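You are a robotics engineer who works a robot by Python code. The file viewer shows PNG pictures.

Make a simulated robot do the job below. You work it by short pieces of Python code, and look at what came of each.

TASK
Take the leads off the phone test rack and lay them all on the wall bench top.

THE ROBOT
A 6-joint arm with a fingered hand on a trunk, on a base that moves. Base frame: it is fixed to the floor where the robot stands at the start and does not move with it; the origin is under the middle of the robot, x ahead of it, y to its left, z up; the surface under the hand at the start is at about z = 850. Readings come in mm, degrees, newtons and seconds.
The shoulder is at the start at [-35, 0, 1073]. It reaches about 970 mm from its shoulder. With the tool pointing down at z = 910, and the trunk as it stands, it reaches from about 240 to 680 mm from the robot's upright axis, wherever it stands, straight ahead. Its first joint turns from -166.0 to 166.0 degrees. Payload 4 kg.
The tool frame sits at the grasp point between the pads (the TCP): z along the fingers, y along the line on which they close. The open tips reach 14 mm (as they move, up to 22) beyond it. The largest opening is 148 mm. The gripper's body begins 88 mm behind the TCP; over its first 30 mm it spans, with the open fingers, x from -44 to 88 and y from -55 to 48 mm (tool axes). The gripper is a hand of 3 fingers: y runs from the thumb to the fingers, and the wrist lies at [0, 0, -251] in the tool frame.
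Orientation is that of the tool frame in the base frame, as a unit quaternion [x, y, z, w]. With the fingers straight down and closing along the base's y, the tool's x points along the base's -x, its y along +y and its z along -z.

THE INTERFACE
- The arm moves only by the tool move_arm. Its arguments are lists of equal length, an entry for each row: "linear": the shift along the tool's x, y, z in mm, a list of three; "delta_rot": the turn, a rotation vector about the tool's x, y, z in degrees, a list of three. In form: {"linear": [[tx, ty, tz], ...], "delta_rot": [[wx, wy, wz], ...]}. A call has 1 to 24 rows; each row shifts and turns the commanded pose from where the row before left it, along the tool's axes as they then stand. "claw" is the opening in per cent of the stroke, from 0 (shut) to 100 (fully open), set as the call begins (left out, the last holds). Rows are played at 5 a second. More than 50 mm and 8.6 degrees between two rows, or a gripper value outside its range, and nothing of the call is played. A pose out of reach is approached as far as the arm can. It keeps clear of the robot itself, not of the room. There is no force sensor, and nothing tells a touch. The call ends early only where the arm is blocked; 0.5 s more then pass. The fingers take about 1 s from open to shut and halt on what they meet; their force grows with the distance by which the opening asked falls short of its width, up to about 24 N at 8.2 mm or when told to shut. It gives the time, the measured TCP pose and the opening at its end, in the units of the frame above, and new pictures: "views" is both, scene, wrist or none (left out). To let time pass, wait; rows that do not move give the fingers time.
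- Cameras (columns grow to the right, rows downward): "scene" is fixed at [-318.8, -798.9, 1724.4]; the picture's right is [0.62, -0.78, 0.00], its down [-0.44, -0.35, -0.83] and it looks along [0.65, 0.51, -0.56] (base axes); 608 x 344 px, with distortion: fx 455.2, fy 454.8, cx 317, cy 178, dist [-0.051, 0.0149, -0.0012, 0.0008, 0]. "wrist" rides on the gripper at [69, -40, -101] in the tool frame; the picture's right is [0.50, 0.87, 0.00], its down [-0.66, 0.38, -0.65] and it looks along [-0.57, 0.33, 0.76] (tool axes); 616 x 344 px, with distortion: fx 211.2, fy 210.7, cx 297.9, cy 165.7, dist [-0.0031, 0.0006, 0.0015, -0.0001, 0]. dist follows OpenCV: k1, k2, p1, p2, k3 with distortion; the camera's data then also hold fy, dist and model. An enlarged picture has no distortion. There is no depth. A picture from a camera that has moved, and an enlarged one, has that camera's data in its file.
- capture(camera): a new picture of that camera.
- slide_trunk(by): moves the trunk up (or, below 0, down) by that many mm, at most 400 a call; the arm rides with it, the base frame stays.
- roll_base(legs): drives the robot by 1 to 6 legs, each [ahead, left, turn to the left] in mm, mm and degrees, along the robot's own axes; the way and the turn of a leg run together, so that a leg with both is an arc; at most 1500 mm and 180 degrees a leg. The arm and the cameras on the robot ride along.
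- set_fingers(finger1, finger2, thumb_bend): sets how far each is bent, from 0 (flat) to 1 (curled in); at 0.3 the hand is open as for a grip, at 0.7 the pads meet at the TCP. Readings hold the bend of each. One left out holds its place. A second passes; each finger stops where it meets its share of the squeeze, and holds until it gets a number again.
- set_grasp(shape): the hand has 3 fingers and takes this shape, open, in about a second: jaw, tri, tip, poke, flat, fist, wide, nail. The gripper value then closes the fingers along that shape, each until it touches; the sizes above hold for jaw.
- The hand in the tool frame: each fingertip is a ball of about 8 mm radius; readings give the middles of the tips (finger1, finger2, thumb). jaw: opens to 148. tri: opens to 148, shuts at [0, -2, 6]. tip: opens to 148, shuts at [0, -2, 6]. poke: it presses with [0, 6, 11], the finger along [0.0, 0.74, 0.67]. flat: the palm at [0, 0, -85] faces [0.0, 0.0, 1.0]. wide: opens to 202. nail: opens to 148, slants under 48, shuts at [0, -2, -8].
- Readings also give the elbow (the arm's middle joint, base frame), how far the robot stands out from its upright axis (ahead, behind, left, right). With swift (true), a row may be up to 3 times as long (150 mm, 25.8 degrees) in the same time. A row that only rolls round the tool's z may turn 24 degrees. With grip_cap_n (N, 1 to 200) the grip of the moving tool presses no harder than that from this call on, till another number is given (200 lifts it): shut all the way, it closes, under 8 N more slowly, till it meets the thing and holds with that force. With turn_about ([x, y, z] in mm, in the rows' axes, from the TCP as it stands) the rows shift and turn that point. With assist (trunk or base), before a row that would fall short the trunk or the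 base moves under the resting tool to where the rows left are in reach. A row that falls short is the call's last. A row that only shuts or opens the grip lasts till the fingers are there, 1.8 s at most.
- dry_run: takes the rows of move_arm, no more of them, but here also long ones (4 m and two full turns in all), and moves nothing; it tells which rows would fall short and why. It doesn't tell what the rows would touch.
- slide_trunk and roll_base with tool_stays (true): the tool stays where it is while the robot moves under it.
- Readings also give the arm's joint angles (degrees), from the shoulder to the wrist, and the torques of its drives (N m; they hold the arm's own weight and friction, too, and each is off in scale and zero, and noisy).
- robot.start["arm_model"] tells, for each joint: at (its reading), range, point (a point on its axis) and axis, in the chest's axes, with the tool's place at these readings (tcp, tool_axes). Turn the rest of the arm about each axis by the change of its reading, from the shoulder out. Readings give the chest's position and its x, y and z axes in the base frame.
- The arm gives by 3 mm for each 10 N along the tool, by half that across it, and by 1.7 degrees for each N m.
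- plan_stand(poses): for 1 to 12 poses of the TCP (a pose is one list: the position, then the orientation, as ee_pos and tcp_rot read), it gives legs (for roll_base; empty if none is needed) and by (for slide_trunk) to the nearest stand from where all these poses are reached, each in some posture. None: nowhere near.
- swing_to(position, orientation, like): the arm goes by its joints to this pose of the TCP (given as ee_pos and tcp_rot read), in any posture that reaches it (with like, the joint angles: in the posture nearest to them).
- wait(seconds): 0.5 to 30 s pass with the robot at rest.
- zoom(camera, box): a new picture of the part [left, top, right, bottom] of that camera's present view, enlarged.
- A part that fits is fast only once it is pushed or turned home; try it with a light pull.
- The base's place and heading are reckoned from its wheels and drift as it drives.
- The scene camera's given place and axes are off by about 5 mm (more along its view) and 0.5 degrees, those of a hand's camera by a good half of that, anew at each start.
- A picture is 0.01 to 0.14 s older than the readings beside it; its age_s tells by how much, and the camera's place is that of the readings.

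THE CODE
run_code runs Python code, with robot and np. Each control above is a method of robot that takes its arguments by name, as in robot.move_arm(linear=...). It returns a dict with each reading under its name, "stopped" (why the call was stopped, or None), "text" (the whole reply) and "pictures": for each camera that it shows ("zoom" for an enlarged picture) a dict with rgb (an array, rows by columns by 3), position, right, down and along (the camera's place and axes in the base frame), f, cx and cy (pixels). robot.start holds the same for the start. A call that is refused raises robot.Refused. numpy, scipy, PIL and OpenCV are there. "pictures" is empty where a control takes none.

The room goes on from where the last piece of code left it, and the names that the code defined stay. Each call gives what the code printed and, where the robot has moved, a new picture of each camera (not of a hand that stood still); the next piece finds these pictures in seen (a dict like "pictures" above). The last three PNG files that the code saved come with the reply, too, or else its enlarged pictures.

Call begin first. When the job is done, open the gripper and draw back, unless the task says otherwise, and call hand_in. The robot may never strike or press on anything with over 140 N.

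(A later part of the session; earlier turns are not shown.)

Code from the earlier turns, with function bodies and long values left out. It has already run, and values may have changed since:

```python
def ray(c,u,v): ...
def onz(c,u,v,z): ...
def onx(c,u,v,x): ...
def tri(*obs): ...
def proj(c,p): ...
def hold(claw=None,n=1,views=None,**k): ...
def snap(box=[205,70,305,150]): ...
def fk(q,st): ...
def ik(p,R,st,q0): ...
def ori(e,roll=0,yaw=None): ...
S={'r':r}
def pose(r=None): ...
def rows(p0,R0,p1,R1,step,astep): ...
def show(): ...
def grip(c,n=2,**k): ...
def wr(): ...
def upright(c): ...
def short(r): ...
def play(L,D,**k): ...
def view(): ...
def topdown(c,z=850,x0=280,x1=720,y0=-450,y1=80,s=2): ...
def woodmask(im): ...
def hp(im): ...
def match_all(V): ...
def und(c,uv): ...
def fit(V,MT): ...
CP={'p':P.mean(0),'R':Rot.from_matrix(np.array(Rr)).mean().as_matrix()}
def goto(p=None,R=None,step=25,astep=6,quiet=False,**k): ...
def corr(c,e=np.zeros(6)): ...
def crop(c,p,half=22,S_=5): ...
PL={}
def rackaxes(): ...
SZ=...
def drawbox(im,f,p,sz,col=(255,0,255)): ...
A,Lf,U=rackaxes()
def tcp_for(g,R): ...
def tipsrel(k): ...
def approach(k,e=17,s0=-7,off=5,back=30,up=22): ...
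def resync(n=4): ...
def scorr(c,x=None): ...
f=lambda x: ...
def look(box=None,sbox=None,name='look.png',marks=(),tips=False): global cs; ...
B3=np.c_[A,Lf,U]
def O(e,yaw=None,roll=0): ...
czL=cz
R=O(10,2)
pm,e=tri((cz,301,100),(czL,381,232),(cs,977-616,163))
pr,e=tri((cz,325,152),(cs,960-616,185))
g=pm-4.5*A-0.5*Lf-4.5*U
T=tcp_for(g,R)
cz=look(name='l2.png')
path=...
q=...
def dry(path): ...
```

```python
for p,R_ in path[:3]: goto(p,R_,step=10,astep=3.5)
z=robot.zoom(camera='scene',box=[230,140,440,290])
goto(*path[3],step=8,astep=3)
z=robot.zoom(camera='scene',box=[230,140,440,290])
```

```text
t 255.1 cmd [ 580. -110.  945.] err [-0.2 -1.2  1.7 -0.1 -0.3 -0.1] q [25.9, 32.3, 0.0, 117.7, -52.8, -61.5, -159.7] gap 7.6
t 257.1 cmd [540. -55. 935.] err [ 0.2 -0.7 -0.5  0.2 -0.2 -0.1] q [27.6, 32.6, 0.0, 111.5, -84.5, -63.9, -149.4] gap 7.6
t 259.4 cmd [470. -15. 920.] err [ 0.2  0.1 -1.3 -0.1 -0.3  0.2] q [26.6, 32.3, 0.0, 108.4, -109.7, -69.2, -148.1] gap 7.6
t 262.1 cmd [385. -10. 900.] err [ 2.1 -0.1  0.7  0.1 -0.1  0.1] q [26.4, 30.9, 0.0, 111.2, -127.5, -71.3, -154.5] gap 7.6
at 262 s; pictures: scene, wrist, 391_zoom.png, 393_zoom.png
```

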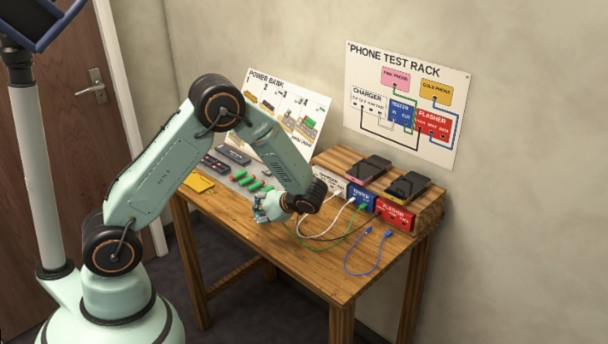

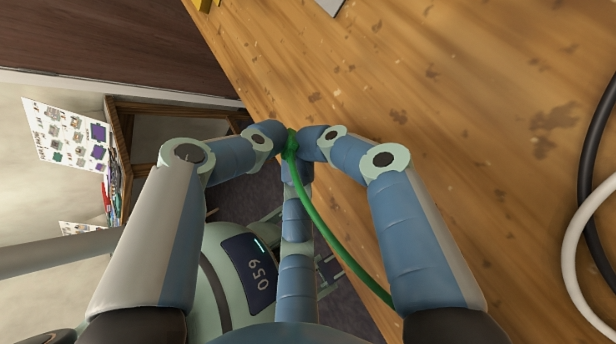

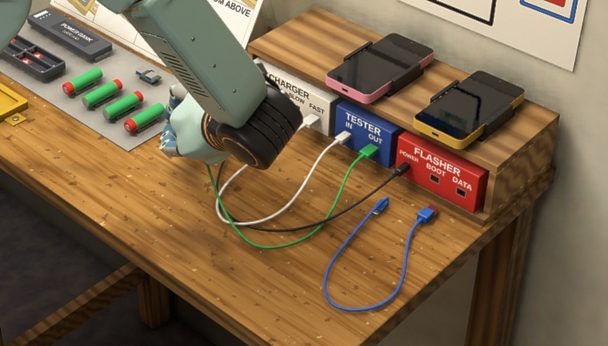

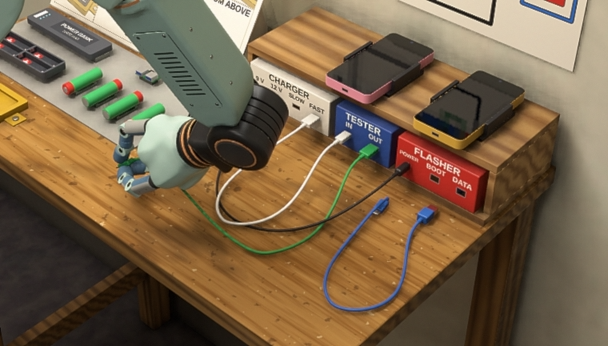

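```python
goto([384,-3,875],O(40,92),step=4,astep=3)
cz=look(box=[158,60,438,220],name='l1.png')
grip(13,3);goto(CP['p']+3*U,step=3);grip(22,2)
cz=look(box=[158,60,438,220],name='l2.png')
goto(CP['p']+[0,-10,60],step=10)
```

```text
t 263.9 cmd [384.  -3. 875.] err [ 1.4 -2.  -2.  -0.1 -0.4  0.2] q [24.7, 33.2, 0.0, 111.0, -128.0, -67.8, -156.3] gap 7.6
claw 13 gap 16.0 tips [[10.4, 5.8, 4.0], [-10.1, 5.2, 5.5], [0.3, -17.3, 5.5]] p [385.2, -5.2, 873.1]
t 266.6 cmd [384.  -3. 878.] err [ 1.4 -1.4 -1.7 -0.1 -0.4  0.1] q [24.7, 32.7, 0.0, 111.2, -128.1, -68.0, -156.1] gap 16.0
claw 22 gap 31.5 tips [[21.8, 11.2, 6.2], [-20.7, 12.5, 6.3], [-0.3, -24.7, 6.4]] p [385.4, -4.4, 876.3]
t 269.9 cmd [384. -13. 938.] err [ 1.3 -0.7 -3.1 -0.1 -0.4  0.1] q [26.1, 25.9, 0.0, 110.4, -131.1, -73.5, -150.5] gap 31.6
at 270 s; pictures: scene, wrist, l1.png, l2.png
```

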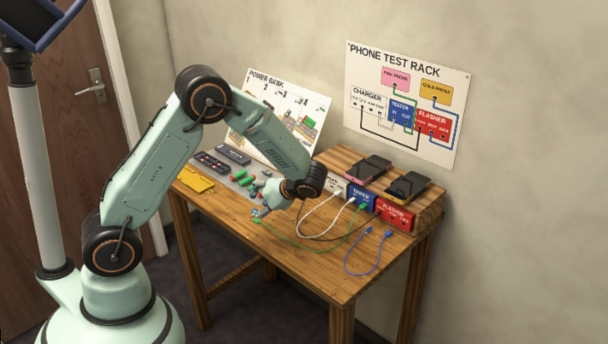

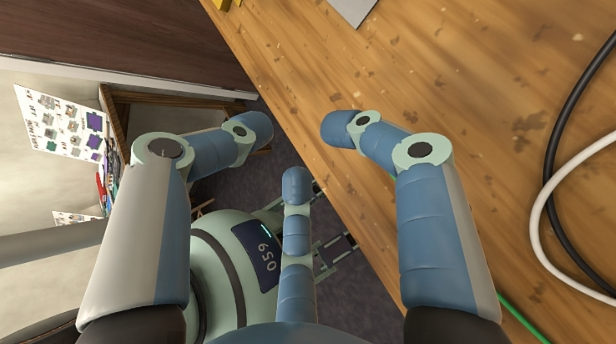

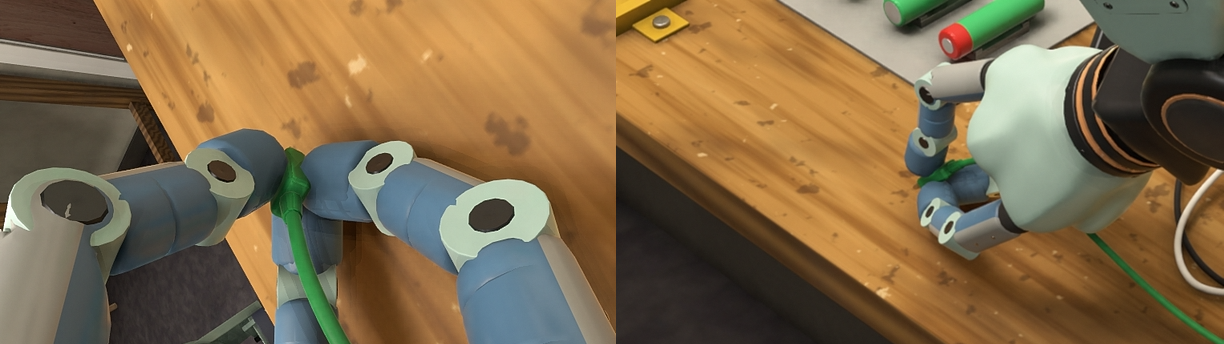

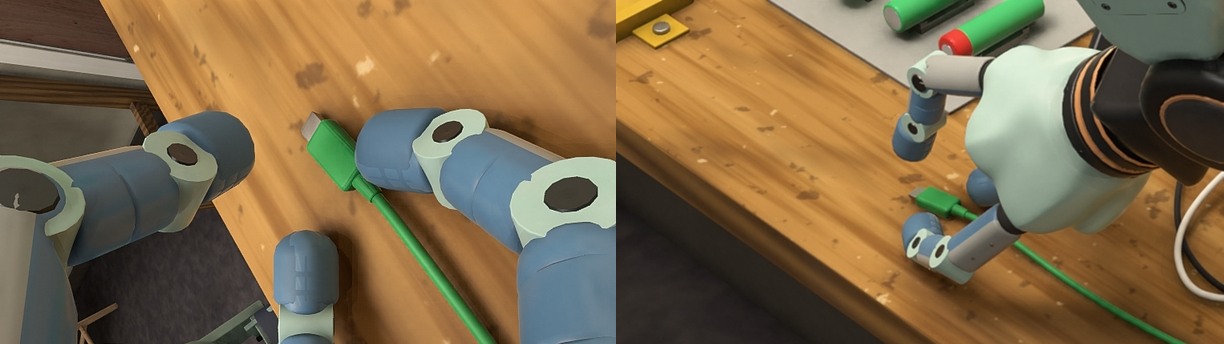

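```python
goto([450,-100,980],O(35,50),step=20,astep=5)
goto([530,-210,970],O(25,0),step=20,astep=5)
resync(6);grip(20)
def approach(k,e=17,s0=-7.5,off=5,yaw=None,roll=0):
    R=O(e,yaw,roll);g=PL[k]+s0*A-off*U;T=tcp_for(g,R)
    goto(T-32*A+45*U,R,step=12,astep=4)
    goto(T-28*A+20*U,R,step=8)
    goto(T-14*A+3*U,R,step=4)
    return T,R
T,R=approach('grO')
cz=look(name='l1.png',marks=['grO','whI']);tipsrel('grO')
```

```text
t 272.1 cmd [ 450. -100.  980.] err [ 2.  -0.9 -1.3  0.  -0.2  0.2] q [37.2, 20.4, 0.0, 117.1, -105.4, -64.9, -140.8] gap 31.6
t 274.7 cmd [ 530. -210.  970.] err [ 0.6 -1.2 -1.6  0.  -0.2  0. ] q [32.3, 22.7, 0.0, 125.4, -42.9, -49.3, -158.1] gap 31.6
resync [ 1.5 -1.  -1.5 -0.  -0.3  0.1]
claw 20 gap 28.7 tips [[18.2, 10.1, 5.8], [-17.6, 10.2, 4.6], [-0.2, -21.1, 5.4]] p [530.5, -211.0, 968.6]
t 276.9 cmd [ 578.9 -216.2  928.8] err [ 0.   0.1  0.8 -0.2  0.4  0. ] q [27.9, 34.2, 0.0, 119.2, -28.9, -58.4, -167.0] gap 30.4
t 278.0 cmd [ 582.8 -216.4  903.8] err [-0.1 -1.4 -0.1 -0.2  0.4  0. ] q [27.4, 38.3, 0.0, 117.4, -27.6, -60.3, -168.5] gap 30.4
t 279.6 cmd [ 596.8 -217.3  886.8] err [-0.7  0.9  0.9 -0.2  0.4  0. ] q [26.4, 41.3, 0.0, 114.3, -26.5, -60.1, -168.9] gap 30.4
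tips rel plug (along,left,up): [[-26.0, -17.5, -11.0], [-25.8, 20.4, -10.1], [-16.2, 1.3, 20.4]]
at 280 s; pictures: scene, wrist, l1.png
```

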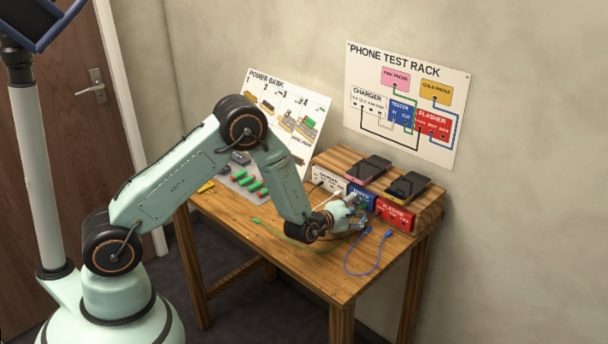

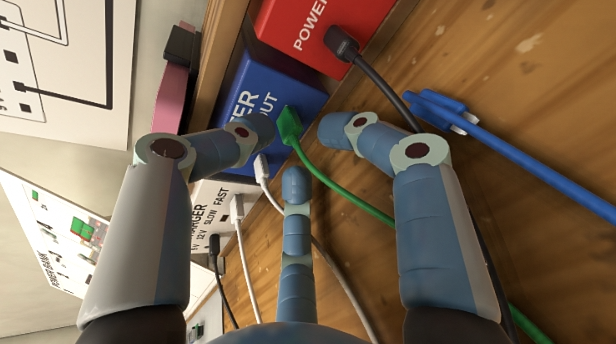

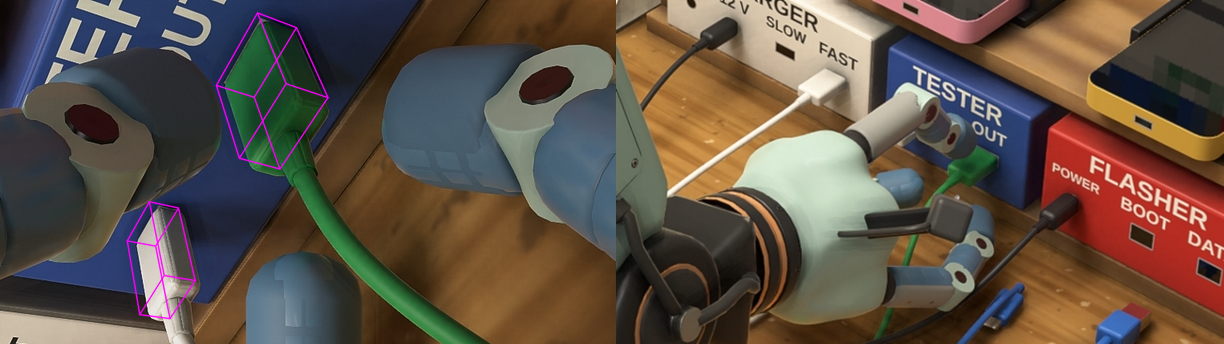

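```python
def take(k,T,cap=20,pull=(6,6,6)):
    goto(T-6*A,step=3);goto(T,step=2);tipsrel(k)
    grip(0,5,grip_cap_n=5);tipsrel(k)
    grip(0,2,grip_cap_n=cap);tipsrel(k)
    look(name='l1.png',marks=[k])
    for d in pull:
        goto(CP['p']-d*A,step=1.2);tipsrel(k)
    return look(name='l2.png',marks=[k])
cz=take('grO',T-0.5*U-0.5*Lf)
```

```text
t 281.0 cmd [ 604.8 -218.3  883.3] err [ 0.5  0.2  0.1 -0.1  0.6  0. ] q [26.1, 42.2, 0.0, 112.6, -26.4, -59.2, -168.6] gap 29.5
t 282.0 cmd [ 610.8 -218.7  883.3] err [-0.1  0.4  0.2 -0.2  0.4  0. ] q [25.9, 42.5, 0.0, 111.4, -26.4, -58.4, -168.2] gap 30.6
tips rel plug (along,left,up): [[-10.4, -19.8, -15.8], [-11.0, 19.5, -14.6], [-1.4, 0.4, 15.9]]
claw 0 gap 10.2 tips [[9.0, 7.1, 4.3], [-10.2, 5.3, 5.8], [0.7, -14.8, 6.0]] p [611.1, -218.3, 883.8]
tips rel plug (along,left,up): [[-10.9, -9.2, -11.2], [-8.9, 10.0, -10.0], [-2.8, -0.8, 9.2]]
claw 0 gap 9.4 tips [[4.7, 5.4, 4.0], [-7.3, 6.3, 3.9], [0.0, -12.7, 6.0]] p [611.8, -218.2, 884.4]
tips rel plug (along,left,up): [[-10.0, -4.7, -8.9], [-10.4, 7.3, -9.8], [-2.7, 0.0, 7.8]]
t 286.6 cmd [ 604.8 -218.3  883.3] err [ 5.   0.8  1.3 -0.1  0.2 -0. ] q [26.0, 42.3, 0.0, 111.9, -26.2, -59.1, -168.5] gap 9.5
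tips rel plug (along,left,up): [[-12.7, -4.5, -9.1], [-12.0, 6.2, -8.7], [-4.8, 0.6, 8.0]]
t 288.1 cmd [ 598.8 -217.9  883.3] err [ 0.5  0.8  0.8 -0.2  0.3 -0.1] q [26.4, 42.1, 0.0, 113.4, -26.4, -60.2, -168.8] gap 9.7
tips rel plug (along,left,up): [[-23.3, -4.3, -8.4], [-22.5, 5.9, -9.2], [-15.3, 0.4, 7.4]]
t 289.5 cmd [ 592.8 -217.6  883.3] err [ 0.8 -0.5  0.9 -0.2  0.3 -0.1] q [26.7, 41.9, 0.0, 114.6, -26.6, -61.1, -169.2] gap 9.7
tips rel plug (along,left,up): [[-29.0, -5.6, -8.3], [-28.1, 4.6, -9.1], [-20.9, -1.0, 7.5]]
at 290 s; pictures: scene, wrist, l1.png, l2.png
```

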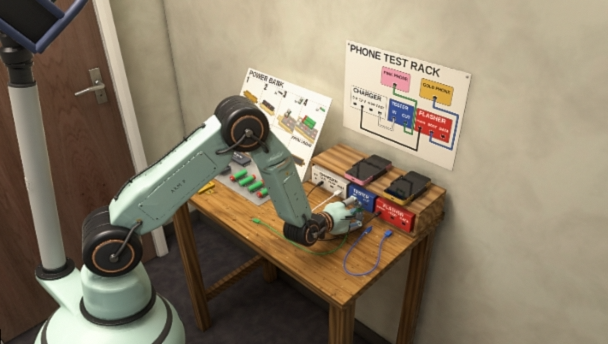

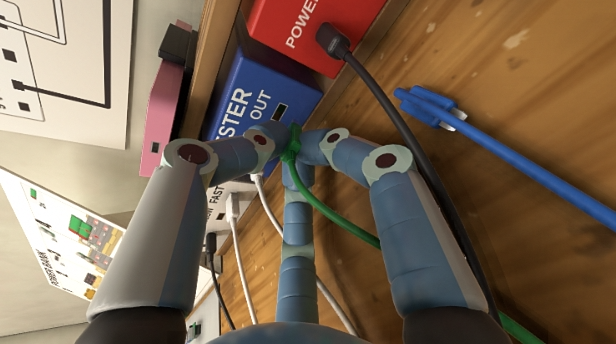

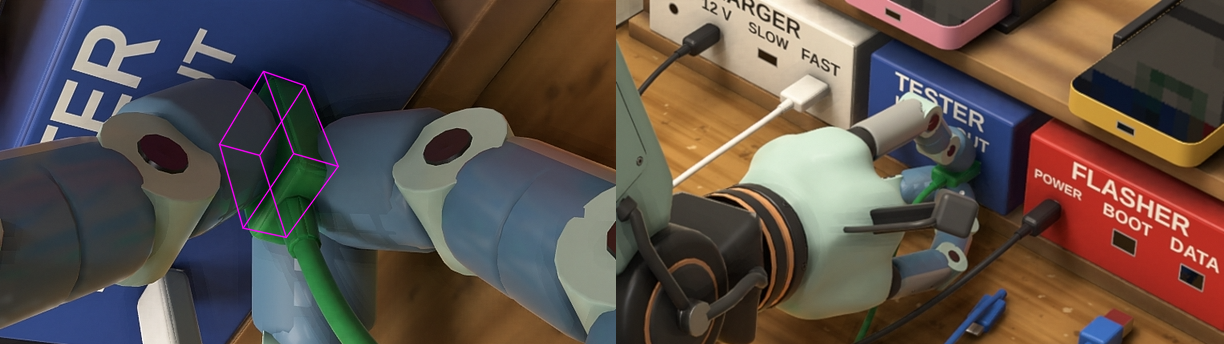

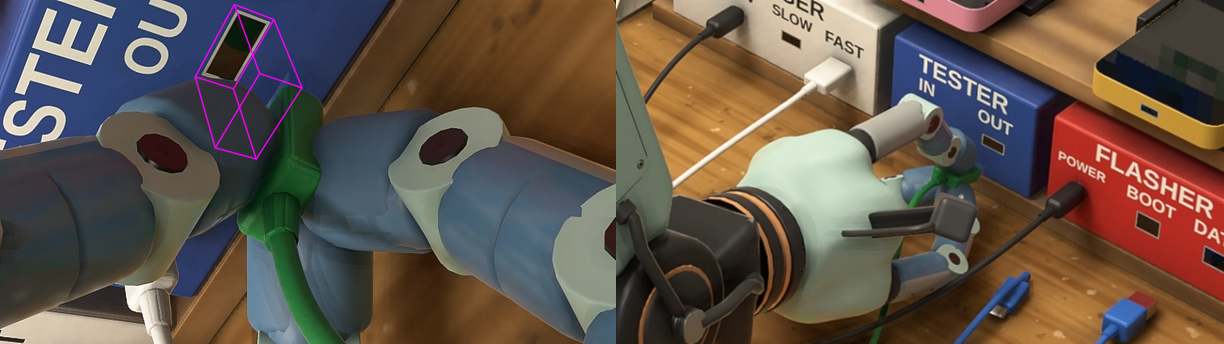

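```python
def lay(x,y,e=38,yaw=None,roll=0,z=874):
    goto([x+8,y,884],O((e+17)/2,yaw,roll),step=4,astep=2.5,grip_cap_n=12)
    goto([x,y,z],O(e,yaw,roll),step=3,astep=2.5)
    look(box=[158,60,438,220],name='l1.png')
    grip(13,3);goto(CP['p']+3*U,step=3);grip(22,2)
    look(box=[158,60,438,220],name='l2.png')
lay(556,-231)
```

```text
t 291.9 cmd [ 564. -231.  884.] err [ 0.9  0.7 -0.2 -0.3 -0.2  0. ] q [29.4, 35.9, 0.0, 117.0, -33.9, -48.6, -164.0] gap 8.6
t 293.3 cmd [ 556. -231.  874.] err [ 1.5  1.8 -0.3  0.   0.1 -0. ] q [28.9, 32.8, 0.0, 114.7, -42.8, -34.2, -154.9] gap 8.6
claw 13 gap 20.6 tips [[16.1, 9.3, 6.2], [-16.6, 8.5, 6.8], [-0.4, -18.0, 5.7]] p [557.6, -229.2, 873.8]
t 295.5 cmd [ 556. -231.  877.] err [ 1.9  0.2 -0.9  0.   0.2 -0. ] q [28.9, 32.4, 0.0, 114.7, -43.2, -33.9, -154.4] gap 19.7
claw 22 gap 33.1 tips [[20.9, 12.0, 5.4], [-22.1, 12.1, 6.3], [-0.4, -23.6, 6.5]] p [558.1, -230.8, 876.1]
at 297 s; pictures: scene, wrist, l1.png, l2.png
```

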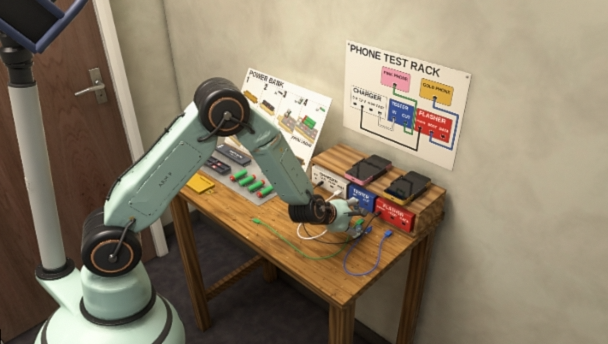

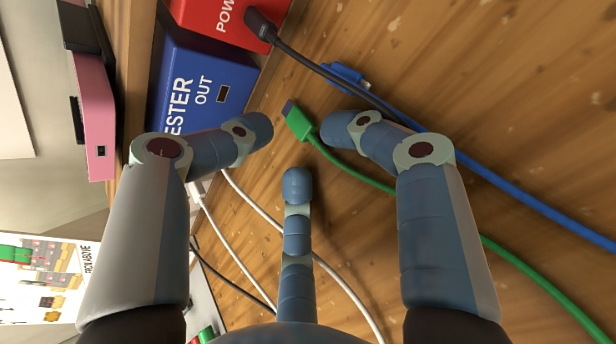

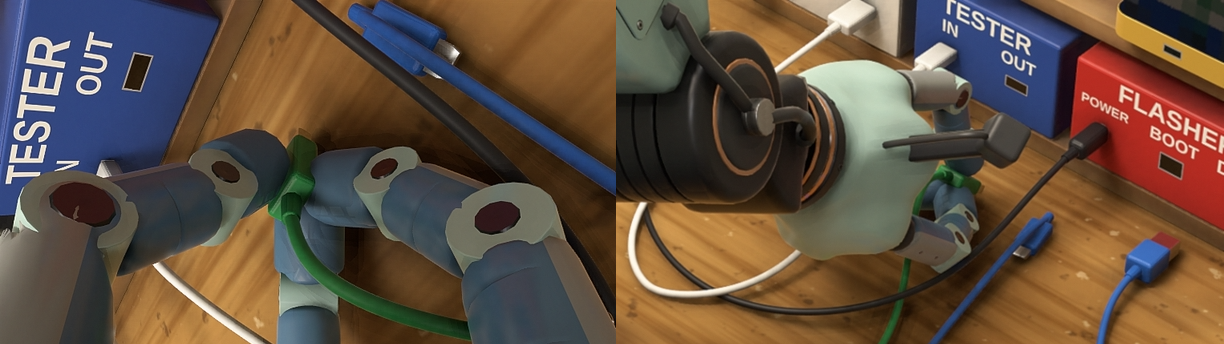

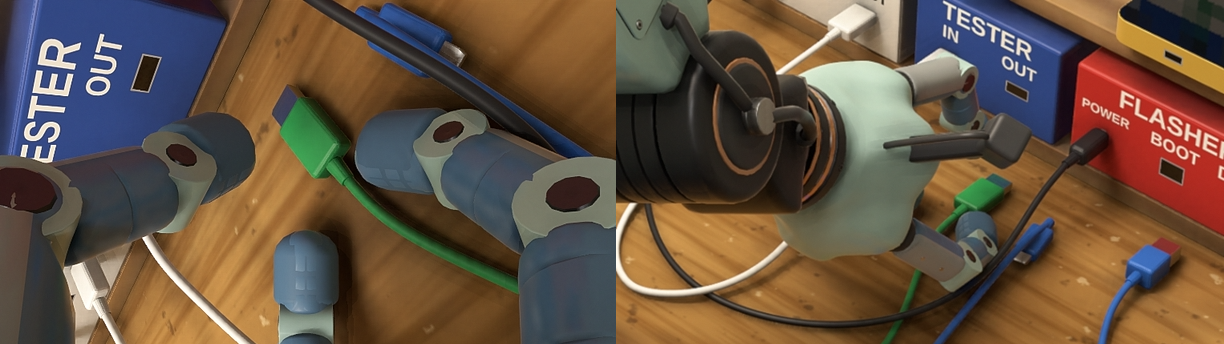

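```python
goto(CP['p']+20*U+6*Lf,step=4)
goto(CP['p']+40*U,step=10)
z=robot.zoom(camera='scene',box=[280,160,440,280])
grip(20);resync(5)
T,R=approach('whI',off=4.5,yaw=-2,roll=3)
cz=look(name='l1.png',marks=['whF','whI']);tipsrel('whI')
```

```text
t 298.3 cmd [ 556.4 -225.   897. ] err [-0.9 -0.3  0.2 -0.1  0.1 -0.1] q [28.5, 29.4, 0.0, 115.7, -44.8, -32.3, -152.2] gap 33.0
t 299.5 cmd [ 556.4 -225.   937. ] err [ 0.3 -1.3 -0.3 -0.1  0.1 -0.1] q [29.0, 24.2, 0.0, 115.6, -52.1, -29.0, -144.0] gap 33.0
claw 20 gap 28.0 tips [[14.0, 7.9, 3.0], [-13.9, 8.1, 4.0], [-0.5, -19.7, 4.2]] p [556.8, -226.3, 936.2]
resync [ 0.8  0.2 -0.3 -0.1  0.  -0. ]
t 302.1 cmd [ 582.3 -171.3  929.8] err [-0.3 -0.5  1.6 -0.   0.3 -0.3] q [22.8, 32.9, 0.0, 121.9, -24.0, -59.1, -166.6] gap 30.1
t 303.3 cmd [ 586.3 -171.5  904.8] err [-0.9 -1.4  0.8 -0.1  0.2 -0.2] q [22.6, 36.8, 0.0, 120.4, -23.2, -61.3, -167.8] gap 30.1
t 304.9 cmd [ 600.3 -172.4  887.8] err [ 0.4 -0.4 -0.1  0.1  0.3 -0.2] q [21.8, 40.2, 0.0, 116.8, -22.4, -61.0, -168.0] gap 30.1
tips rel plug (along,left,up): [[-24.0, -20.0, -13.7], [-25.5, 19.8, -12.1], [-14.0, -2.6, 19.8]]
at 305 s; pictures: scene, wrist, l1.png
```

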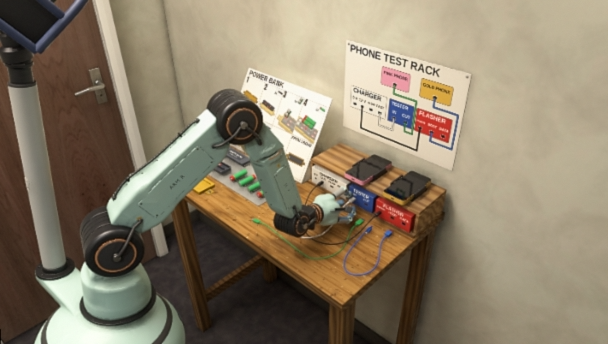

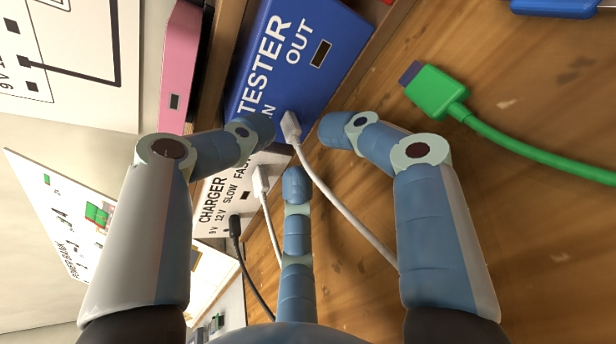

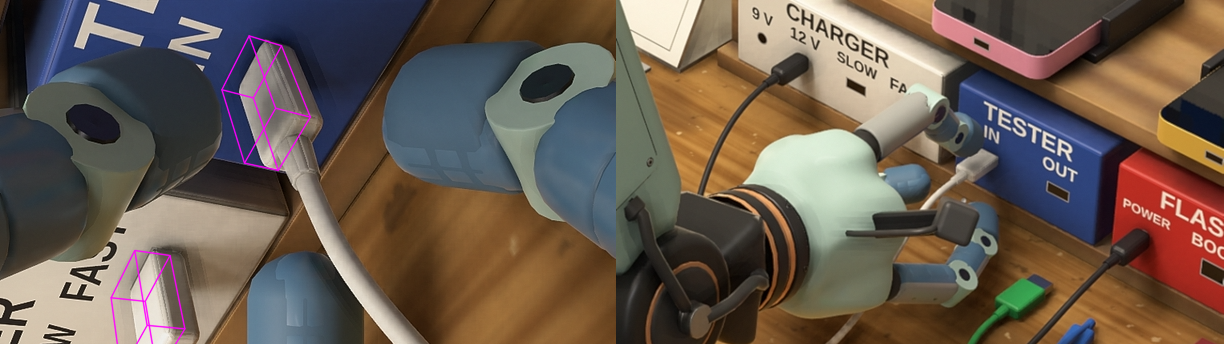

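```python
PL['whI']=np.array([628.0,-174.5,886.3]);PL['whF']=np.array([631.0,-117.7,886.3])
T=tcp_for(PL['whI']-8*A-4.3*U+0.5*Lf,R)
cz=take('whI',T,pull=(6,5,5))
```

```text
t 306.5 cmd [ 608.3 -172.9  883.8] err [-0.4  0.8 -0.8  0.1  0.3 -0.2] q [21.4, 41.3, 0.0, 115.1, -22.1, -60.4, -167.9] gap 30.1
t 307.5 cmd [ 614.3 -173.3  883.8] err [-0.2 -0.5 -0.5  0.1  0.3 -0.2] q [21.3, 41.5, 0.0, 114.1, -22.1, -59.6, -167.6] gap 30.1
tips rel plug (along,left,up): [[-10.9, -19.5, -16.7], [-12.4, 20.2, -15.2], [-0.9, -2.2, 16.8]]
claw 0 gap 9.2 tips [[8.6, 5.7, 5.2], [-8.7, 6.5, 6.5], [0.1, -14.0, 6.8]] p [614.3, -173.8, 883.4]
tips rel plug (along,left,up): [[-10.4, -8.3, -10.3], [-9.5, 9.0, -10.6], [-3.1, -0.8, 8.4]]
claw 0 gap 9.3 tips [[6.3, 3.8, 4.9], [-7.2, 3.7, 4.5], [-0.6, -13.7, 4.5]] p [615.3, -172.8, 885.1]
tips rel plug (along,left,up): [[-9.2, -5.1, -6.6], [-9.6, 8.4, -5.7], [-4.4, 1.0, 10.6]]
t 312.2 cmd [ 608.3 -172.9  883.8] err [ 4.6  0.   0.1 -0.1  0.  -0.1] q [21.4, 41.4, 0.0, 114.5, -22.1, -60.2, -167.8] gap 8.8
tips rel plug (along,left,up): [[-12.5, -5.0, -6.6], [-11.1, 7.5, -6.7], [-5.8, -0.1, 9.1]]
t 313.7 cmd [ 603.3 -172.6  883.8] err [ 1.6  0.2  0.4  0.1  0.2 -0.2] q [21.6, 40.9, 0.0, 116.1, -22.1, -60.9, -168.1] gap 10.8
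tips rel plug (along,left,up): [[-20.3, -7.4, -5.7], [-20.3, 8.0, -3.4], [-14.4, -0.2, 9.1]]
t 315.2 cmd [ 598.3 -172.3  883.8] err [ 0.5 -0.2  0.5  0.1  0.2 -0.2] q [21.9, 40.8, 0.0, 117.0, -22.4, -61.7, -168.3] gap 0.0
tips rel plug (along,left,up): [[-23.0, -3.5, -9.2], [-23.1, 4.2, -5.6], [-20.8, -0.6, 1.1]]
at 317 s; pictures: scene, wrist, l1.png, l2.png
```

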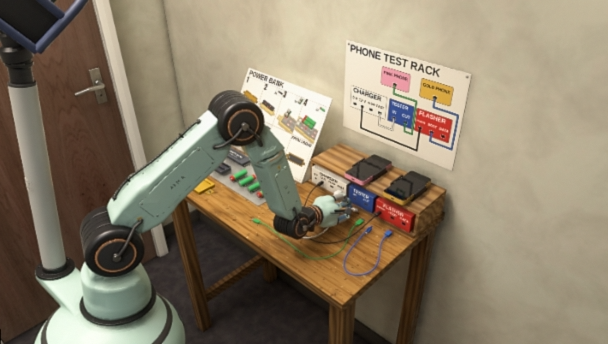

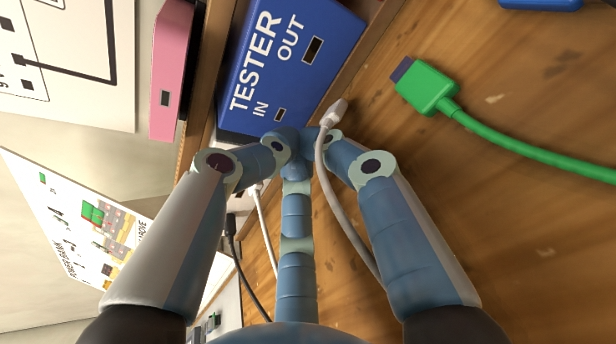

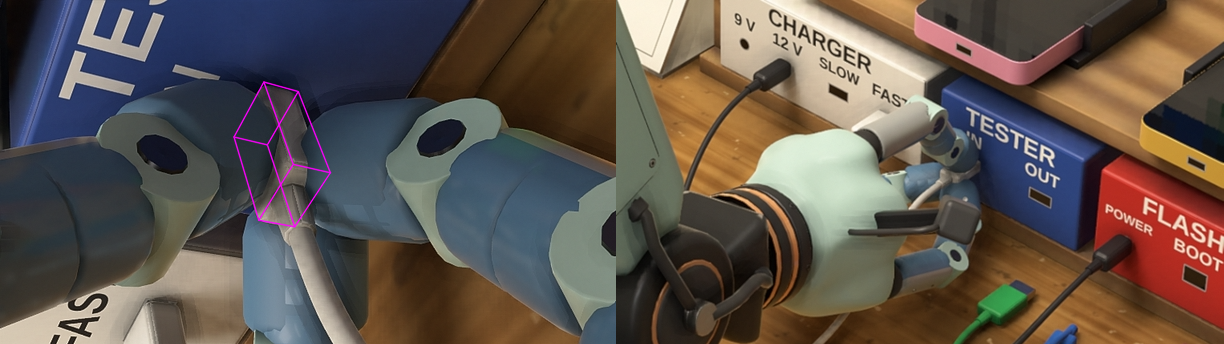

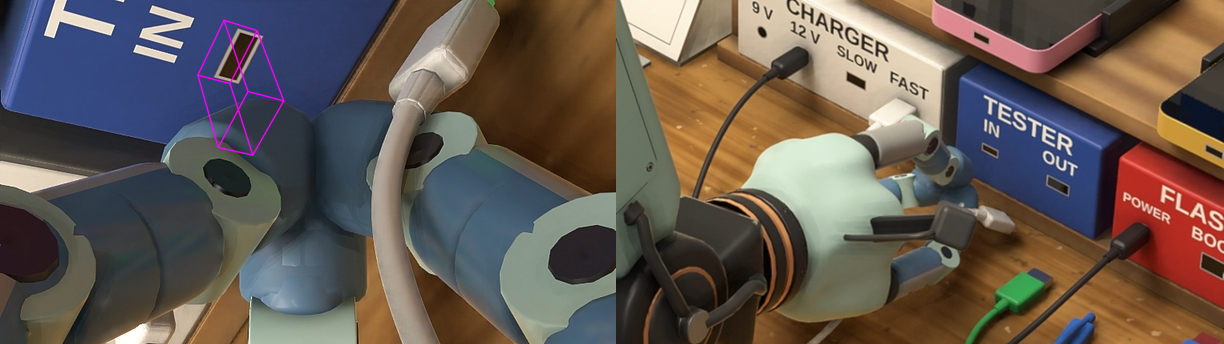

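```python
goto([580,-166,880],O(24,-2,3),step=3,astep=2,grip_cap_n=6)
cz=look(box=[188,50,468,210],name='l1.png')
goto([562,-160,874],O(34,-2,3),step=3,astep=2)
cz=look(box=[188,50,468,210],name='l2.png')
```

```text
t 320.6 cmd [ 580. -166.  880.] err [-1.1 -1.3  1.6  0.2  0.1 -0.2] q [21.8, 36.5, 0.0, 120.0, -23.9, -53.6, -166.9] gap 0.0
t 324.2 cmd [ 562. -160.  874.] err [-0.5 -0.1 -0.8 -0.  -0.  -0.3] q [21.2, 31.8, 0.0, 121.0, -27.3, -40.6, -163.3] gap 0.0
at 326 s; pictures: scene, wrist, l1.png, l2.png
```

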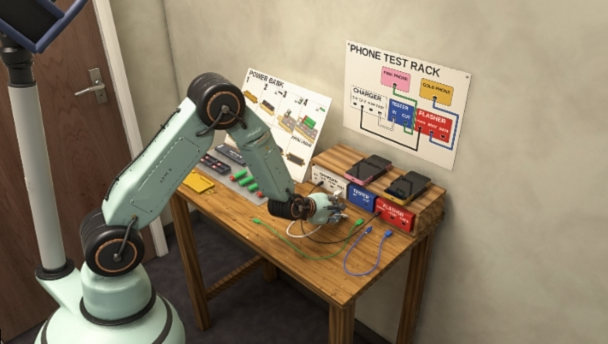

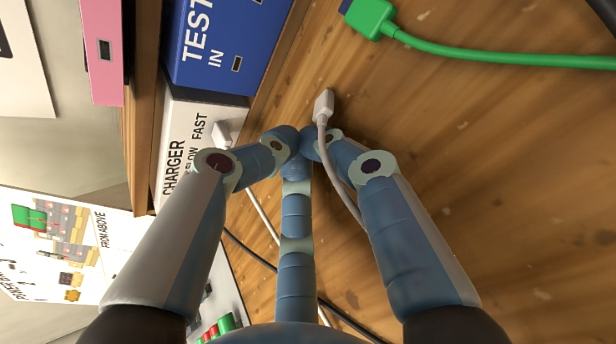

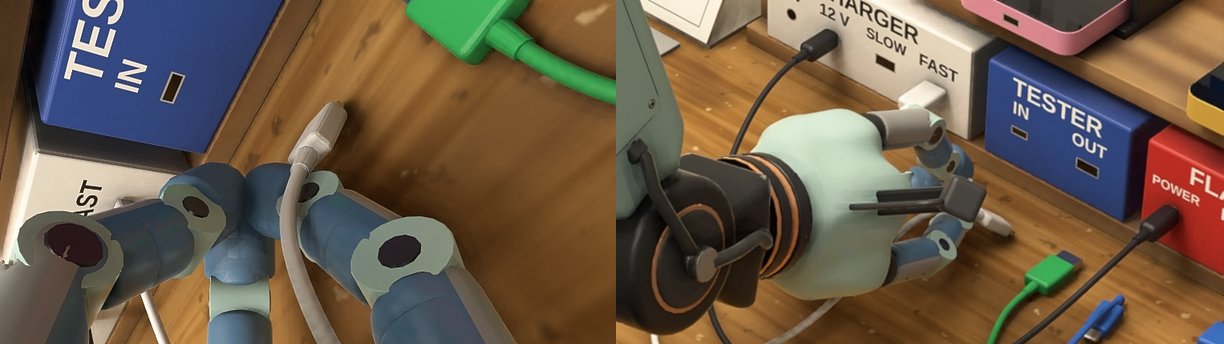

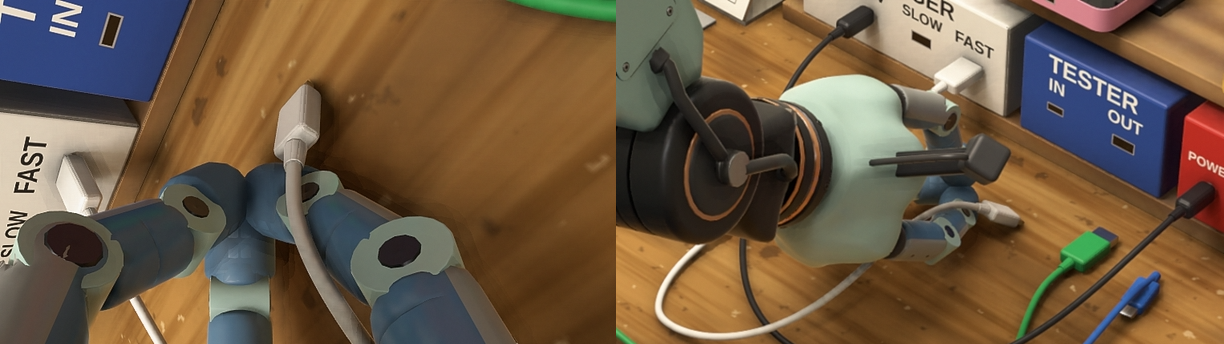

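```python
goto([558,-160,878],O(40,-2,3),step=3,astep=2)
grip(18,3)
goto([550,-162,881],step=2)
grip(30,3)
cz=look(box=[188,50,468,210],name='l1.png')
```

```text
t 328.6 cmd [ 558. -160.  878.] err [-0.7  1.1 -0.8  0.2  0.1 -0.2] q [20.9, 29.0, 0.0, 119.3, -33.3, -30.8, -156.9] gap 0.0
claw 18 gap 27.0 tips [[17.9, 11.0, 5.7], [-18.5, 10.8, 6.3], [0.2, -21.0, 6.6]] p [557.2, -159.0, 877.2]
t 331.5 cmd [ 550. -162.  881.] err [-0.1 -0.5 -0.5  0.2  0.1 -0.2] q [21.6, 28.2, 0.0, 120.5, -34.2, -31.3, -156.7] gap 27.0
claw 30 gap 44.1 tips [[25.9, 14.2, 5.8], [-25.9, 15.2, 5.9], [0.5, -29.5, 5.6]] p [549.9, -162.4, 880.3]
at 334 s; pictures: scene, wrist, l1.png
```

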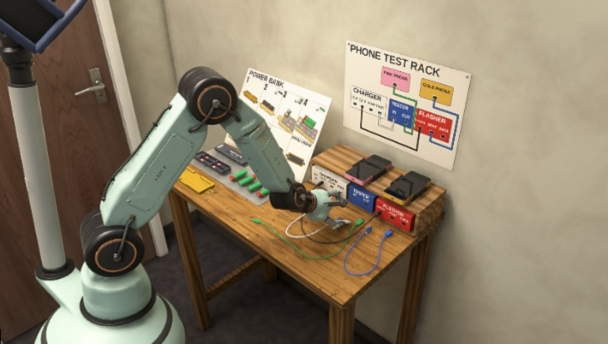

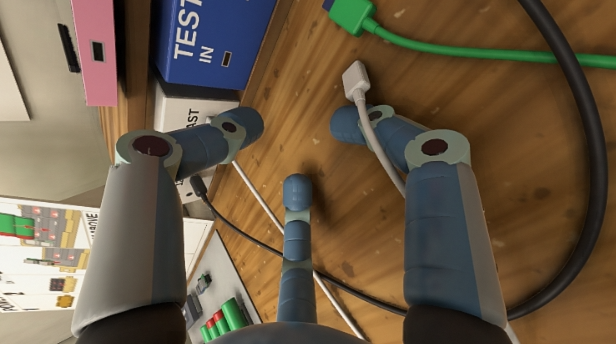

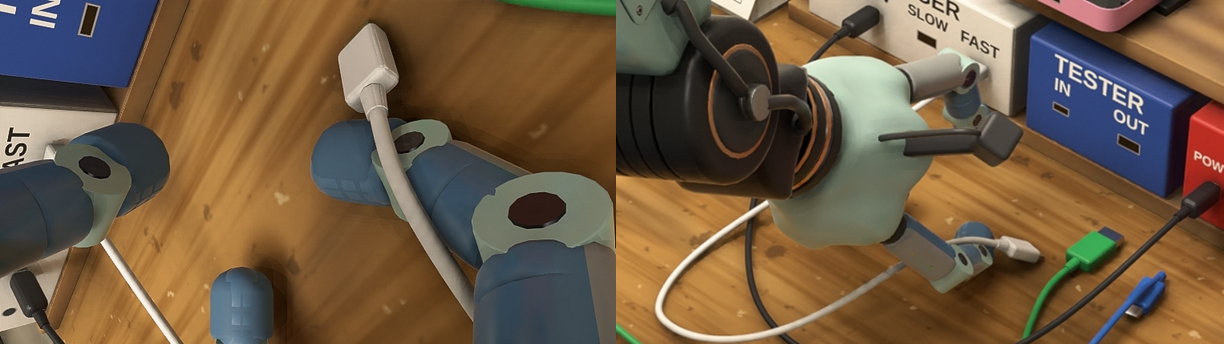

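```python
goto([542,-155,882],O(58,-2,3),step=3,astep=2)
grip(45,3)
cz=look(box=[208,30,528,210],name='l1.png')
```

```text
t 335.7 cmd [ 542. -155.  882.] err [ 0.1 -1.3  0.5 -0.1  0.1  0.1] q [19.2, 25.4, 0.0, 111.3, -104.7, -12.0, -84.9] gap 44.2
claw 45 gap 66.0 tips [[35.0, 21.2, 6.1], [-36.1, 21.2, 5.7], [-0.2, -40.7, 5.9]] p [541.9, -156.3, 882.4]
at 337 s; pictures: scene, wrist, l1.png
```

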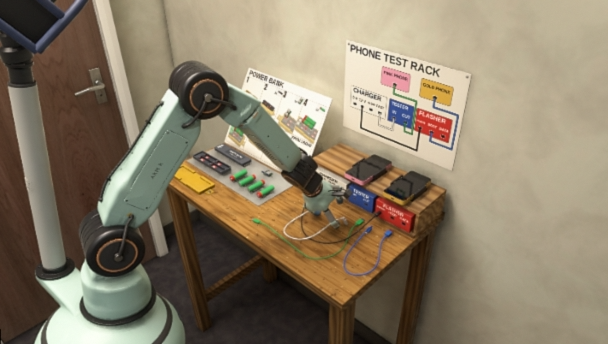

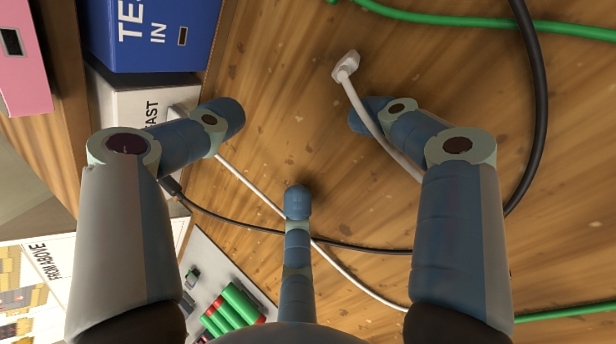

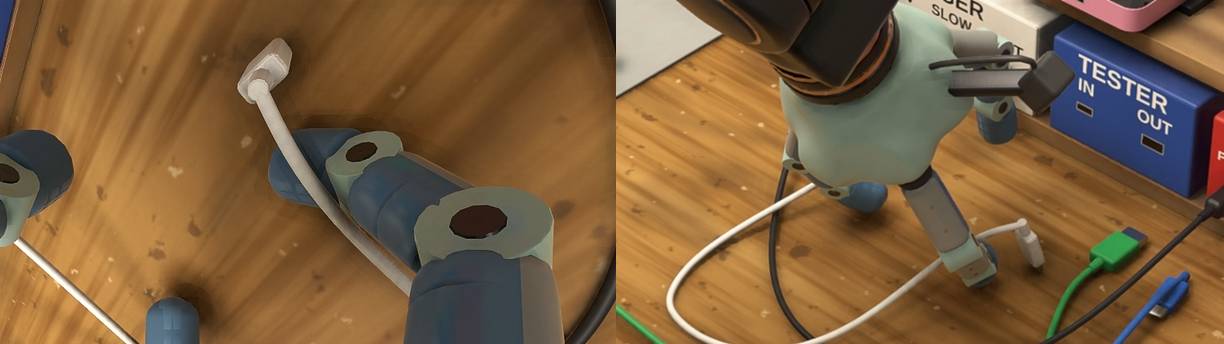

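```python
goto([525,-158,881.5],step=3)
cz=look(box=[208,10,528,190],name='l1.png')
```

```text
t 338.8 cmd [ 525.  -158.   881.5] err [-1.   0.3 -0.4 -0.1  0.1  0.1] q [20.3, 24.0, 0.0, 114.4, -97.1, -12.4, -93.4] gap 66.1
at 340 s; pictures: scene, wrist, l1.png
```

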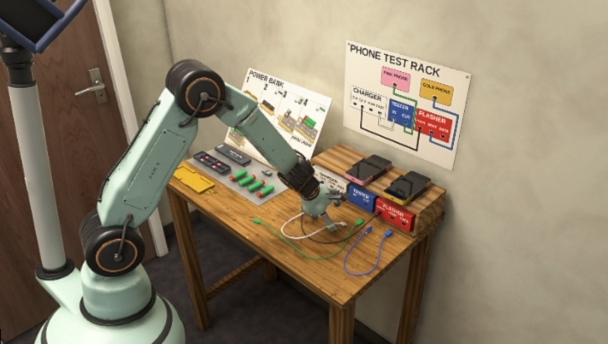

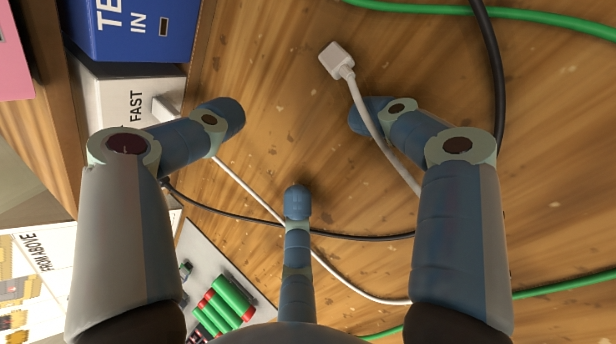

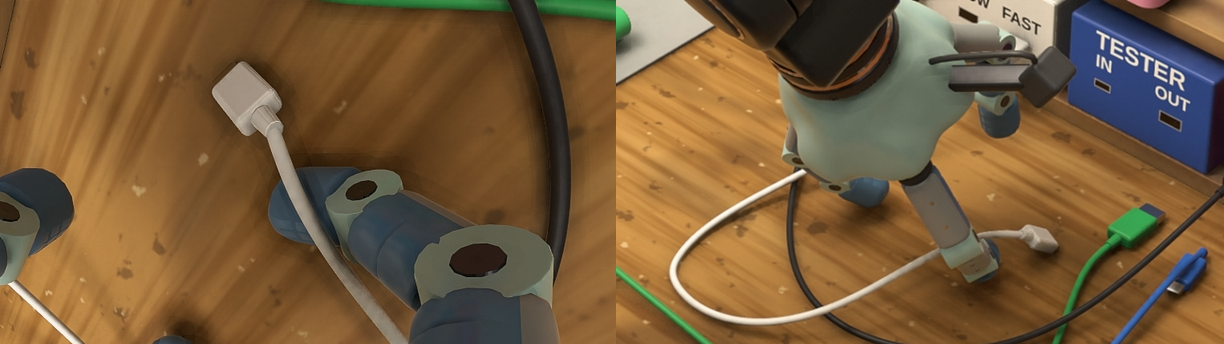

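```python
goto([517,-170,881.5],step=3)
cz=look(box=[208,10,528,190],name='l1.png')
```

```text
t 340.8 cmd [ 517.  -170.   881.5] err [-0.6 -0.6  0.1 -0.1  0.1  0.1] q [22.1, 23.7, 0.0, 115.0, -96.4, -13.5, -95.6] gap 66.1
at 341 s; pictures: scene, wrist, l1.png
```

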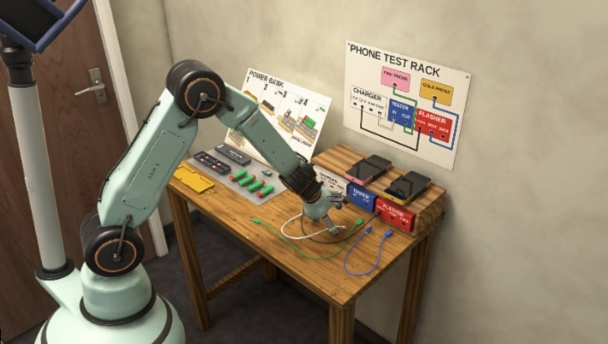

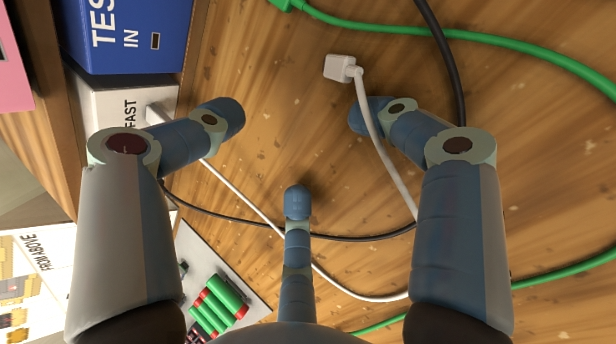

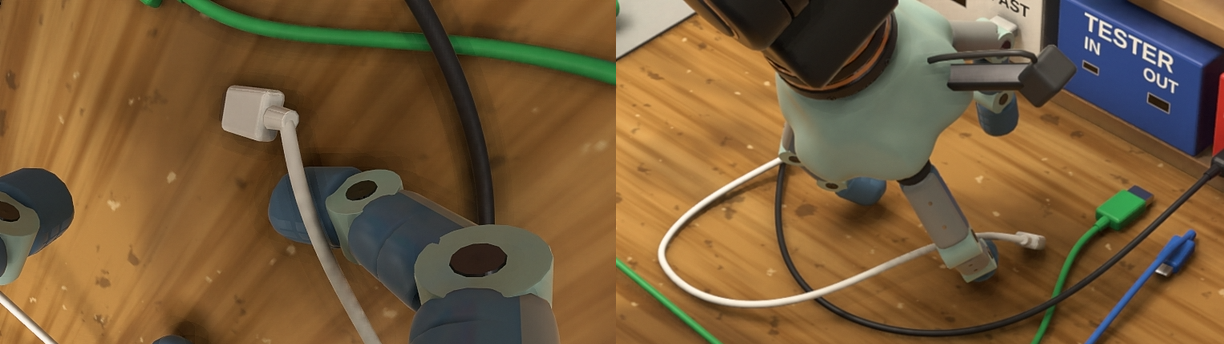

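```python
p,Rm=pose();tip0=CP['p']+CP['R']@np.array([35.3,20.6,6])+[0,6,0]
S['r']=robot.set_fingers(finger1=0.52,finger2=0.62,thumb_bend=0.6)
for b,rr in [(0.46,52.5),(0.40,64),(0.34,75)]:
    goto(tip0-CP['R']@np.array([rr*.866,rr*.5,7]),step=4)
    S['r']=robot.set_fingers(finger1=b);print(S['r']['fingertips'])
cz=look(box=[258,0,578,180],name='l1.png')
```

```text
t 344.1 cmd [ 522.  -154.3  885.6] err [-0.3  0.1 -0.7 -0.   0.1  0. ] q [19.9, 23.1, 0.0, 115.3, -96.8, -12.1, -93.4] gap 44.1
[[44.8, 25.4, 6.4], [-20.1, 10.2, 6.3], [0.5, -26.9, 6.0]]
t 346.2 cmd [ 527.7 -144.9  888.9] err [-0.3 -1.4 -1.  -0.1  0.1  0.1] q [18.6, 22.9, 0.0, 114.7, -100.5, -11.4, -88.7] gap 53.9
[[53.0, 30.7, 5.5], [-20.1, 10.2, 6.3], [-0.1, -26.1, 5.7]]
t 348.3 cmd [ 533.1 -135.8  892.1] err [-0.6 -1.3 -1.5 -0.1  0.1  0.1] q [17.3, 22.7, 0.0, 114.1, -104.3, -10.7, -83.9] gap 64.9
[[58.7, 34.8, 5.9], [-20.1, 10.2, 6.3], [-0.1, -26.1, 5.7]]
at 350 s; pictures: scene, wrist, l1.png
```

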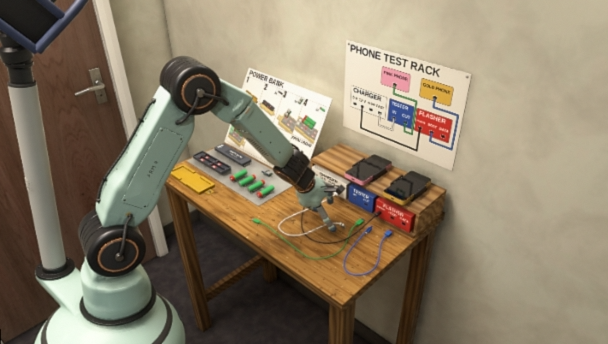

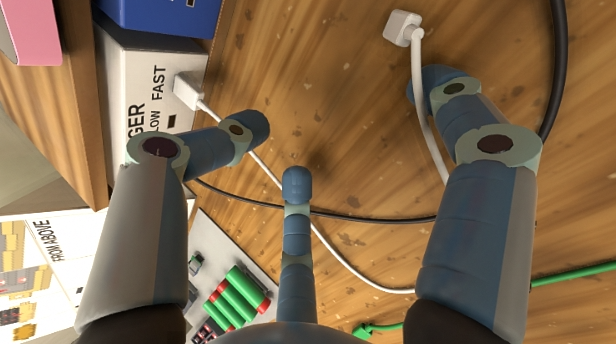

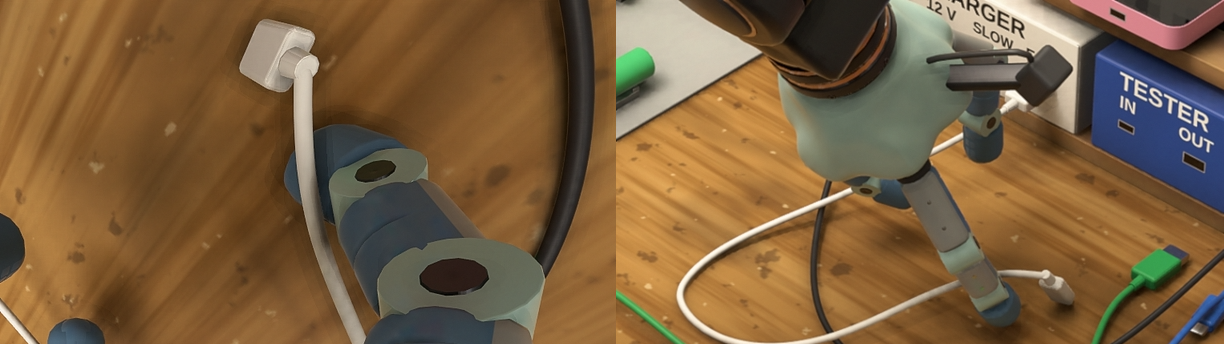

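```python
goto(CP['p']+[-6,-10,2],step=3)
cz=look(box=[258,0,578,180],name='l1.png')
goto(CP['p']+[-10,-4,40],step=6)
cz=look(box=[258,0,578,180],name='l2.png')
```

```text
t 351.5 cmd [ 527.1 -145.8  894.1] err [ 0.8  0.3 -0.4 -0.   0.1  0. ] q [18.6, 22.2, 0.0, 114.6, -104.0, -11.6, -85.2] gap 75.5
t 353.8 cmd [ 517.1 -149.8  934.1] err [-1.   0.1  0.2 -0.   0.1  0. ] q [20.0, 16.7, 0.0, 115.3, -122.6, -14.4, -67.1] gap 75.5
at 354 s; pictures: scene, wrist, l1.png, l2.png
```

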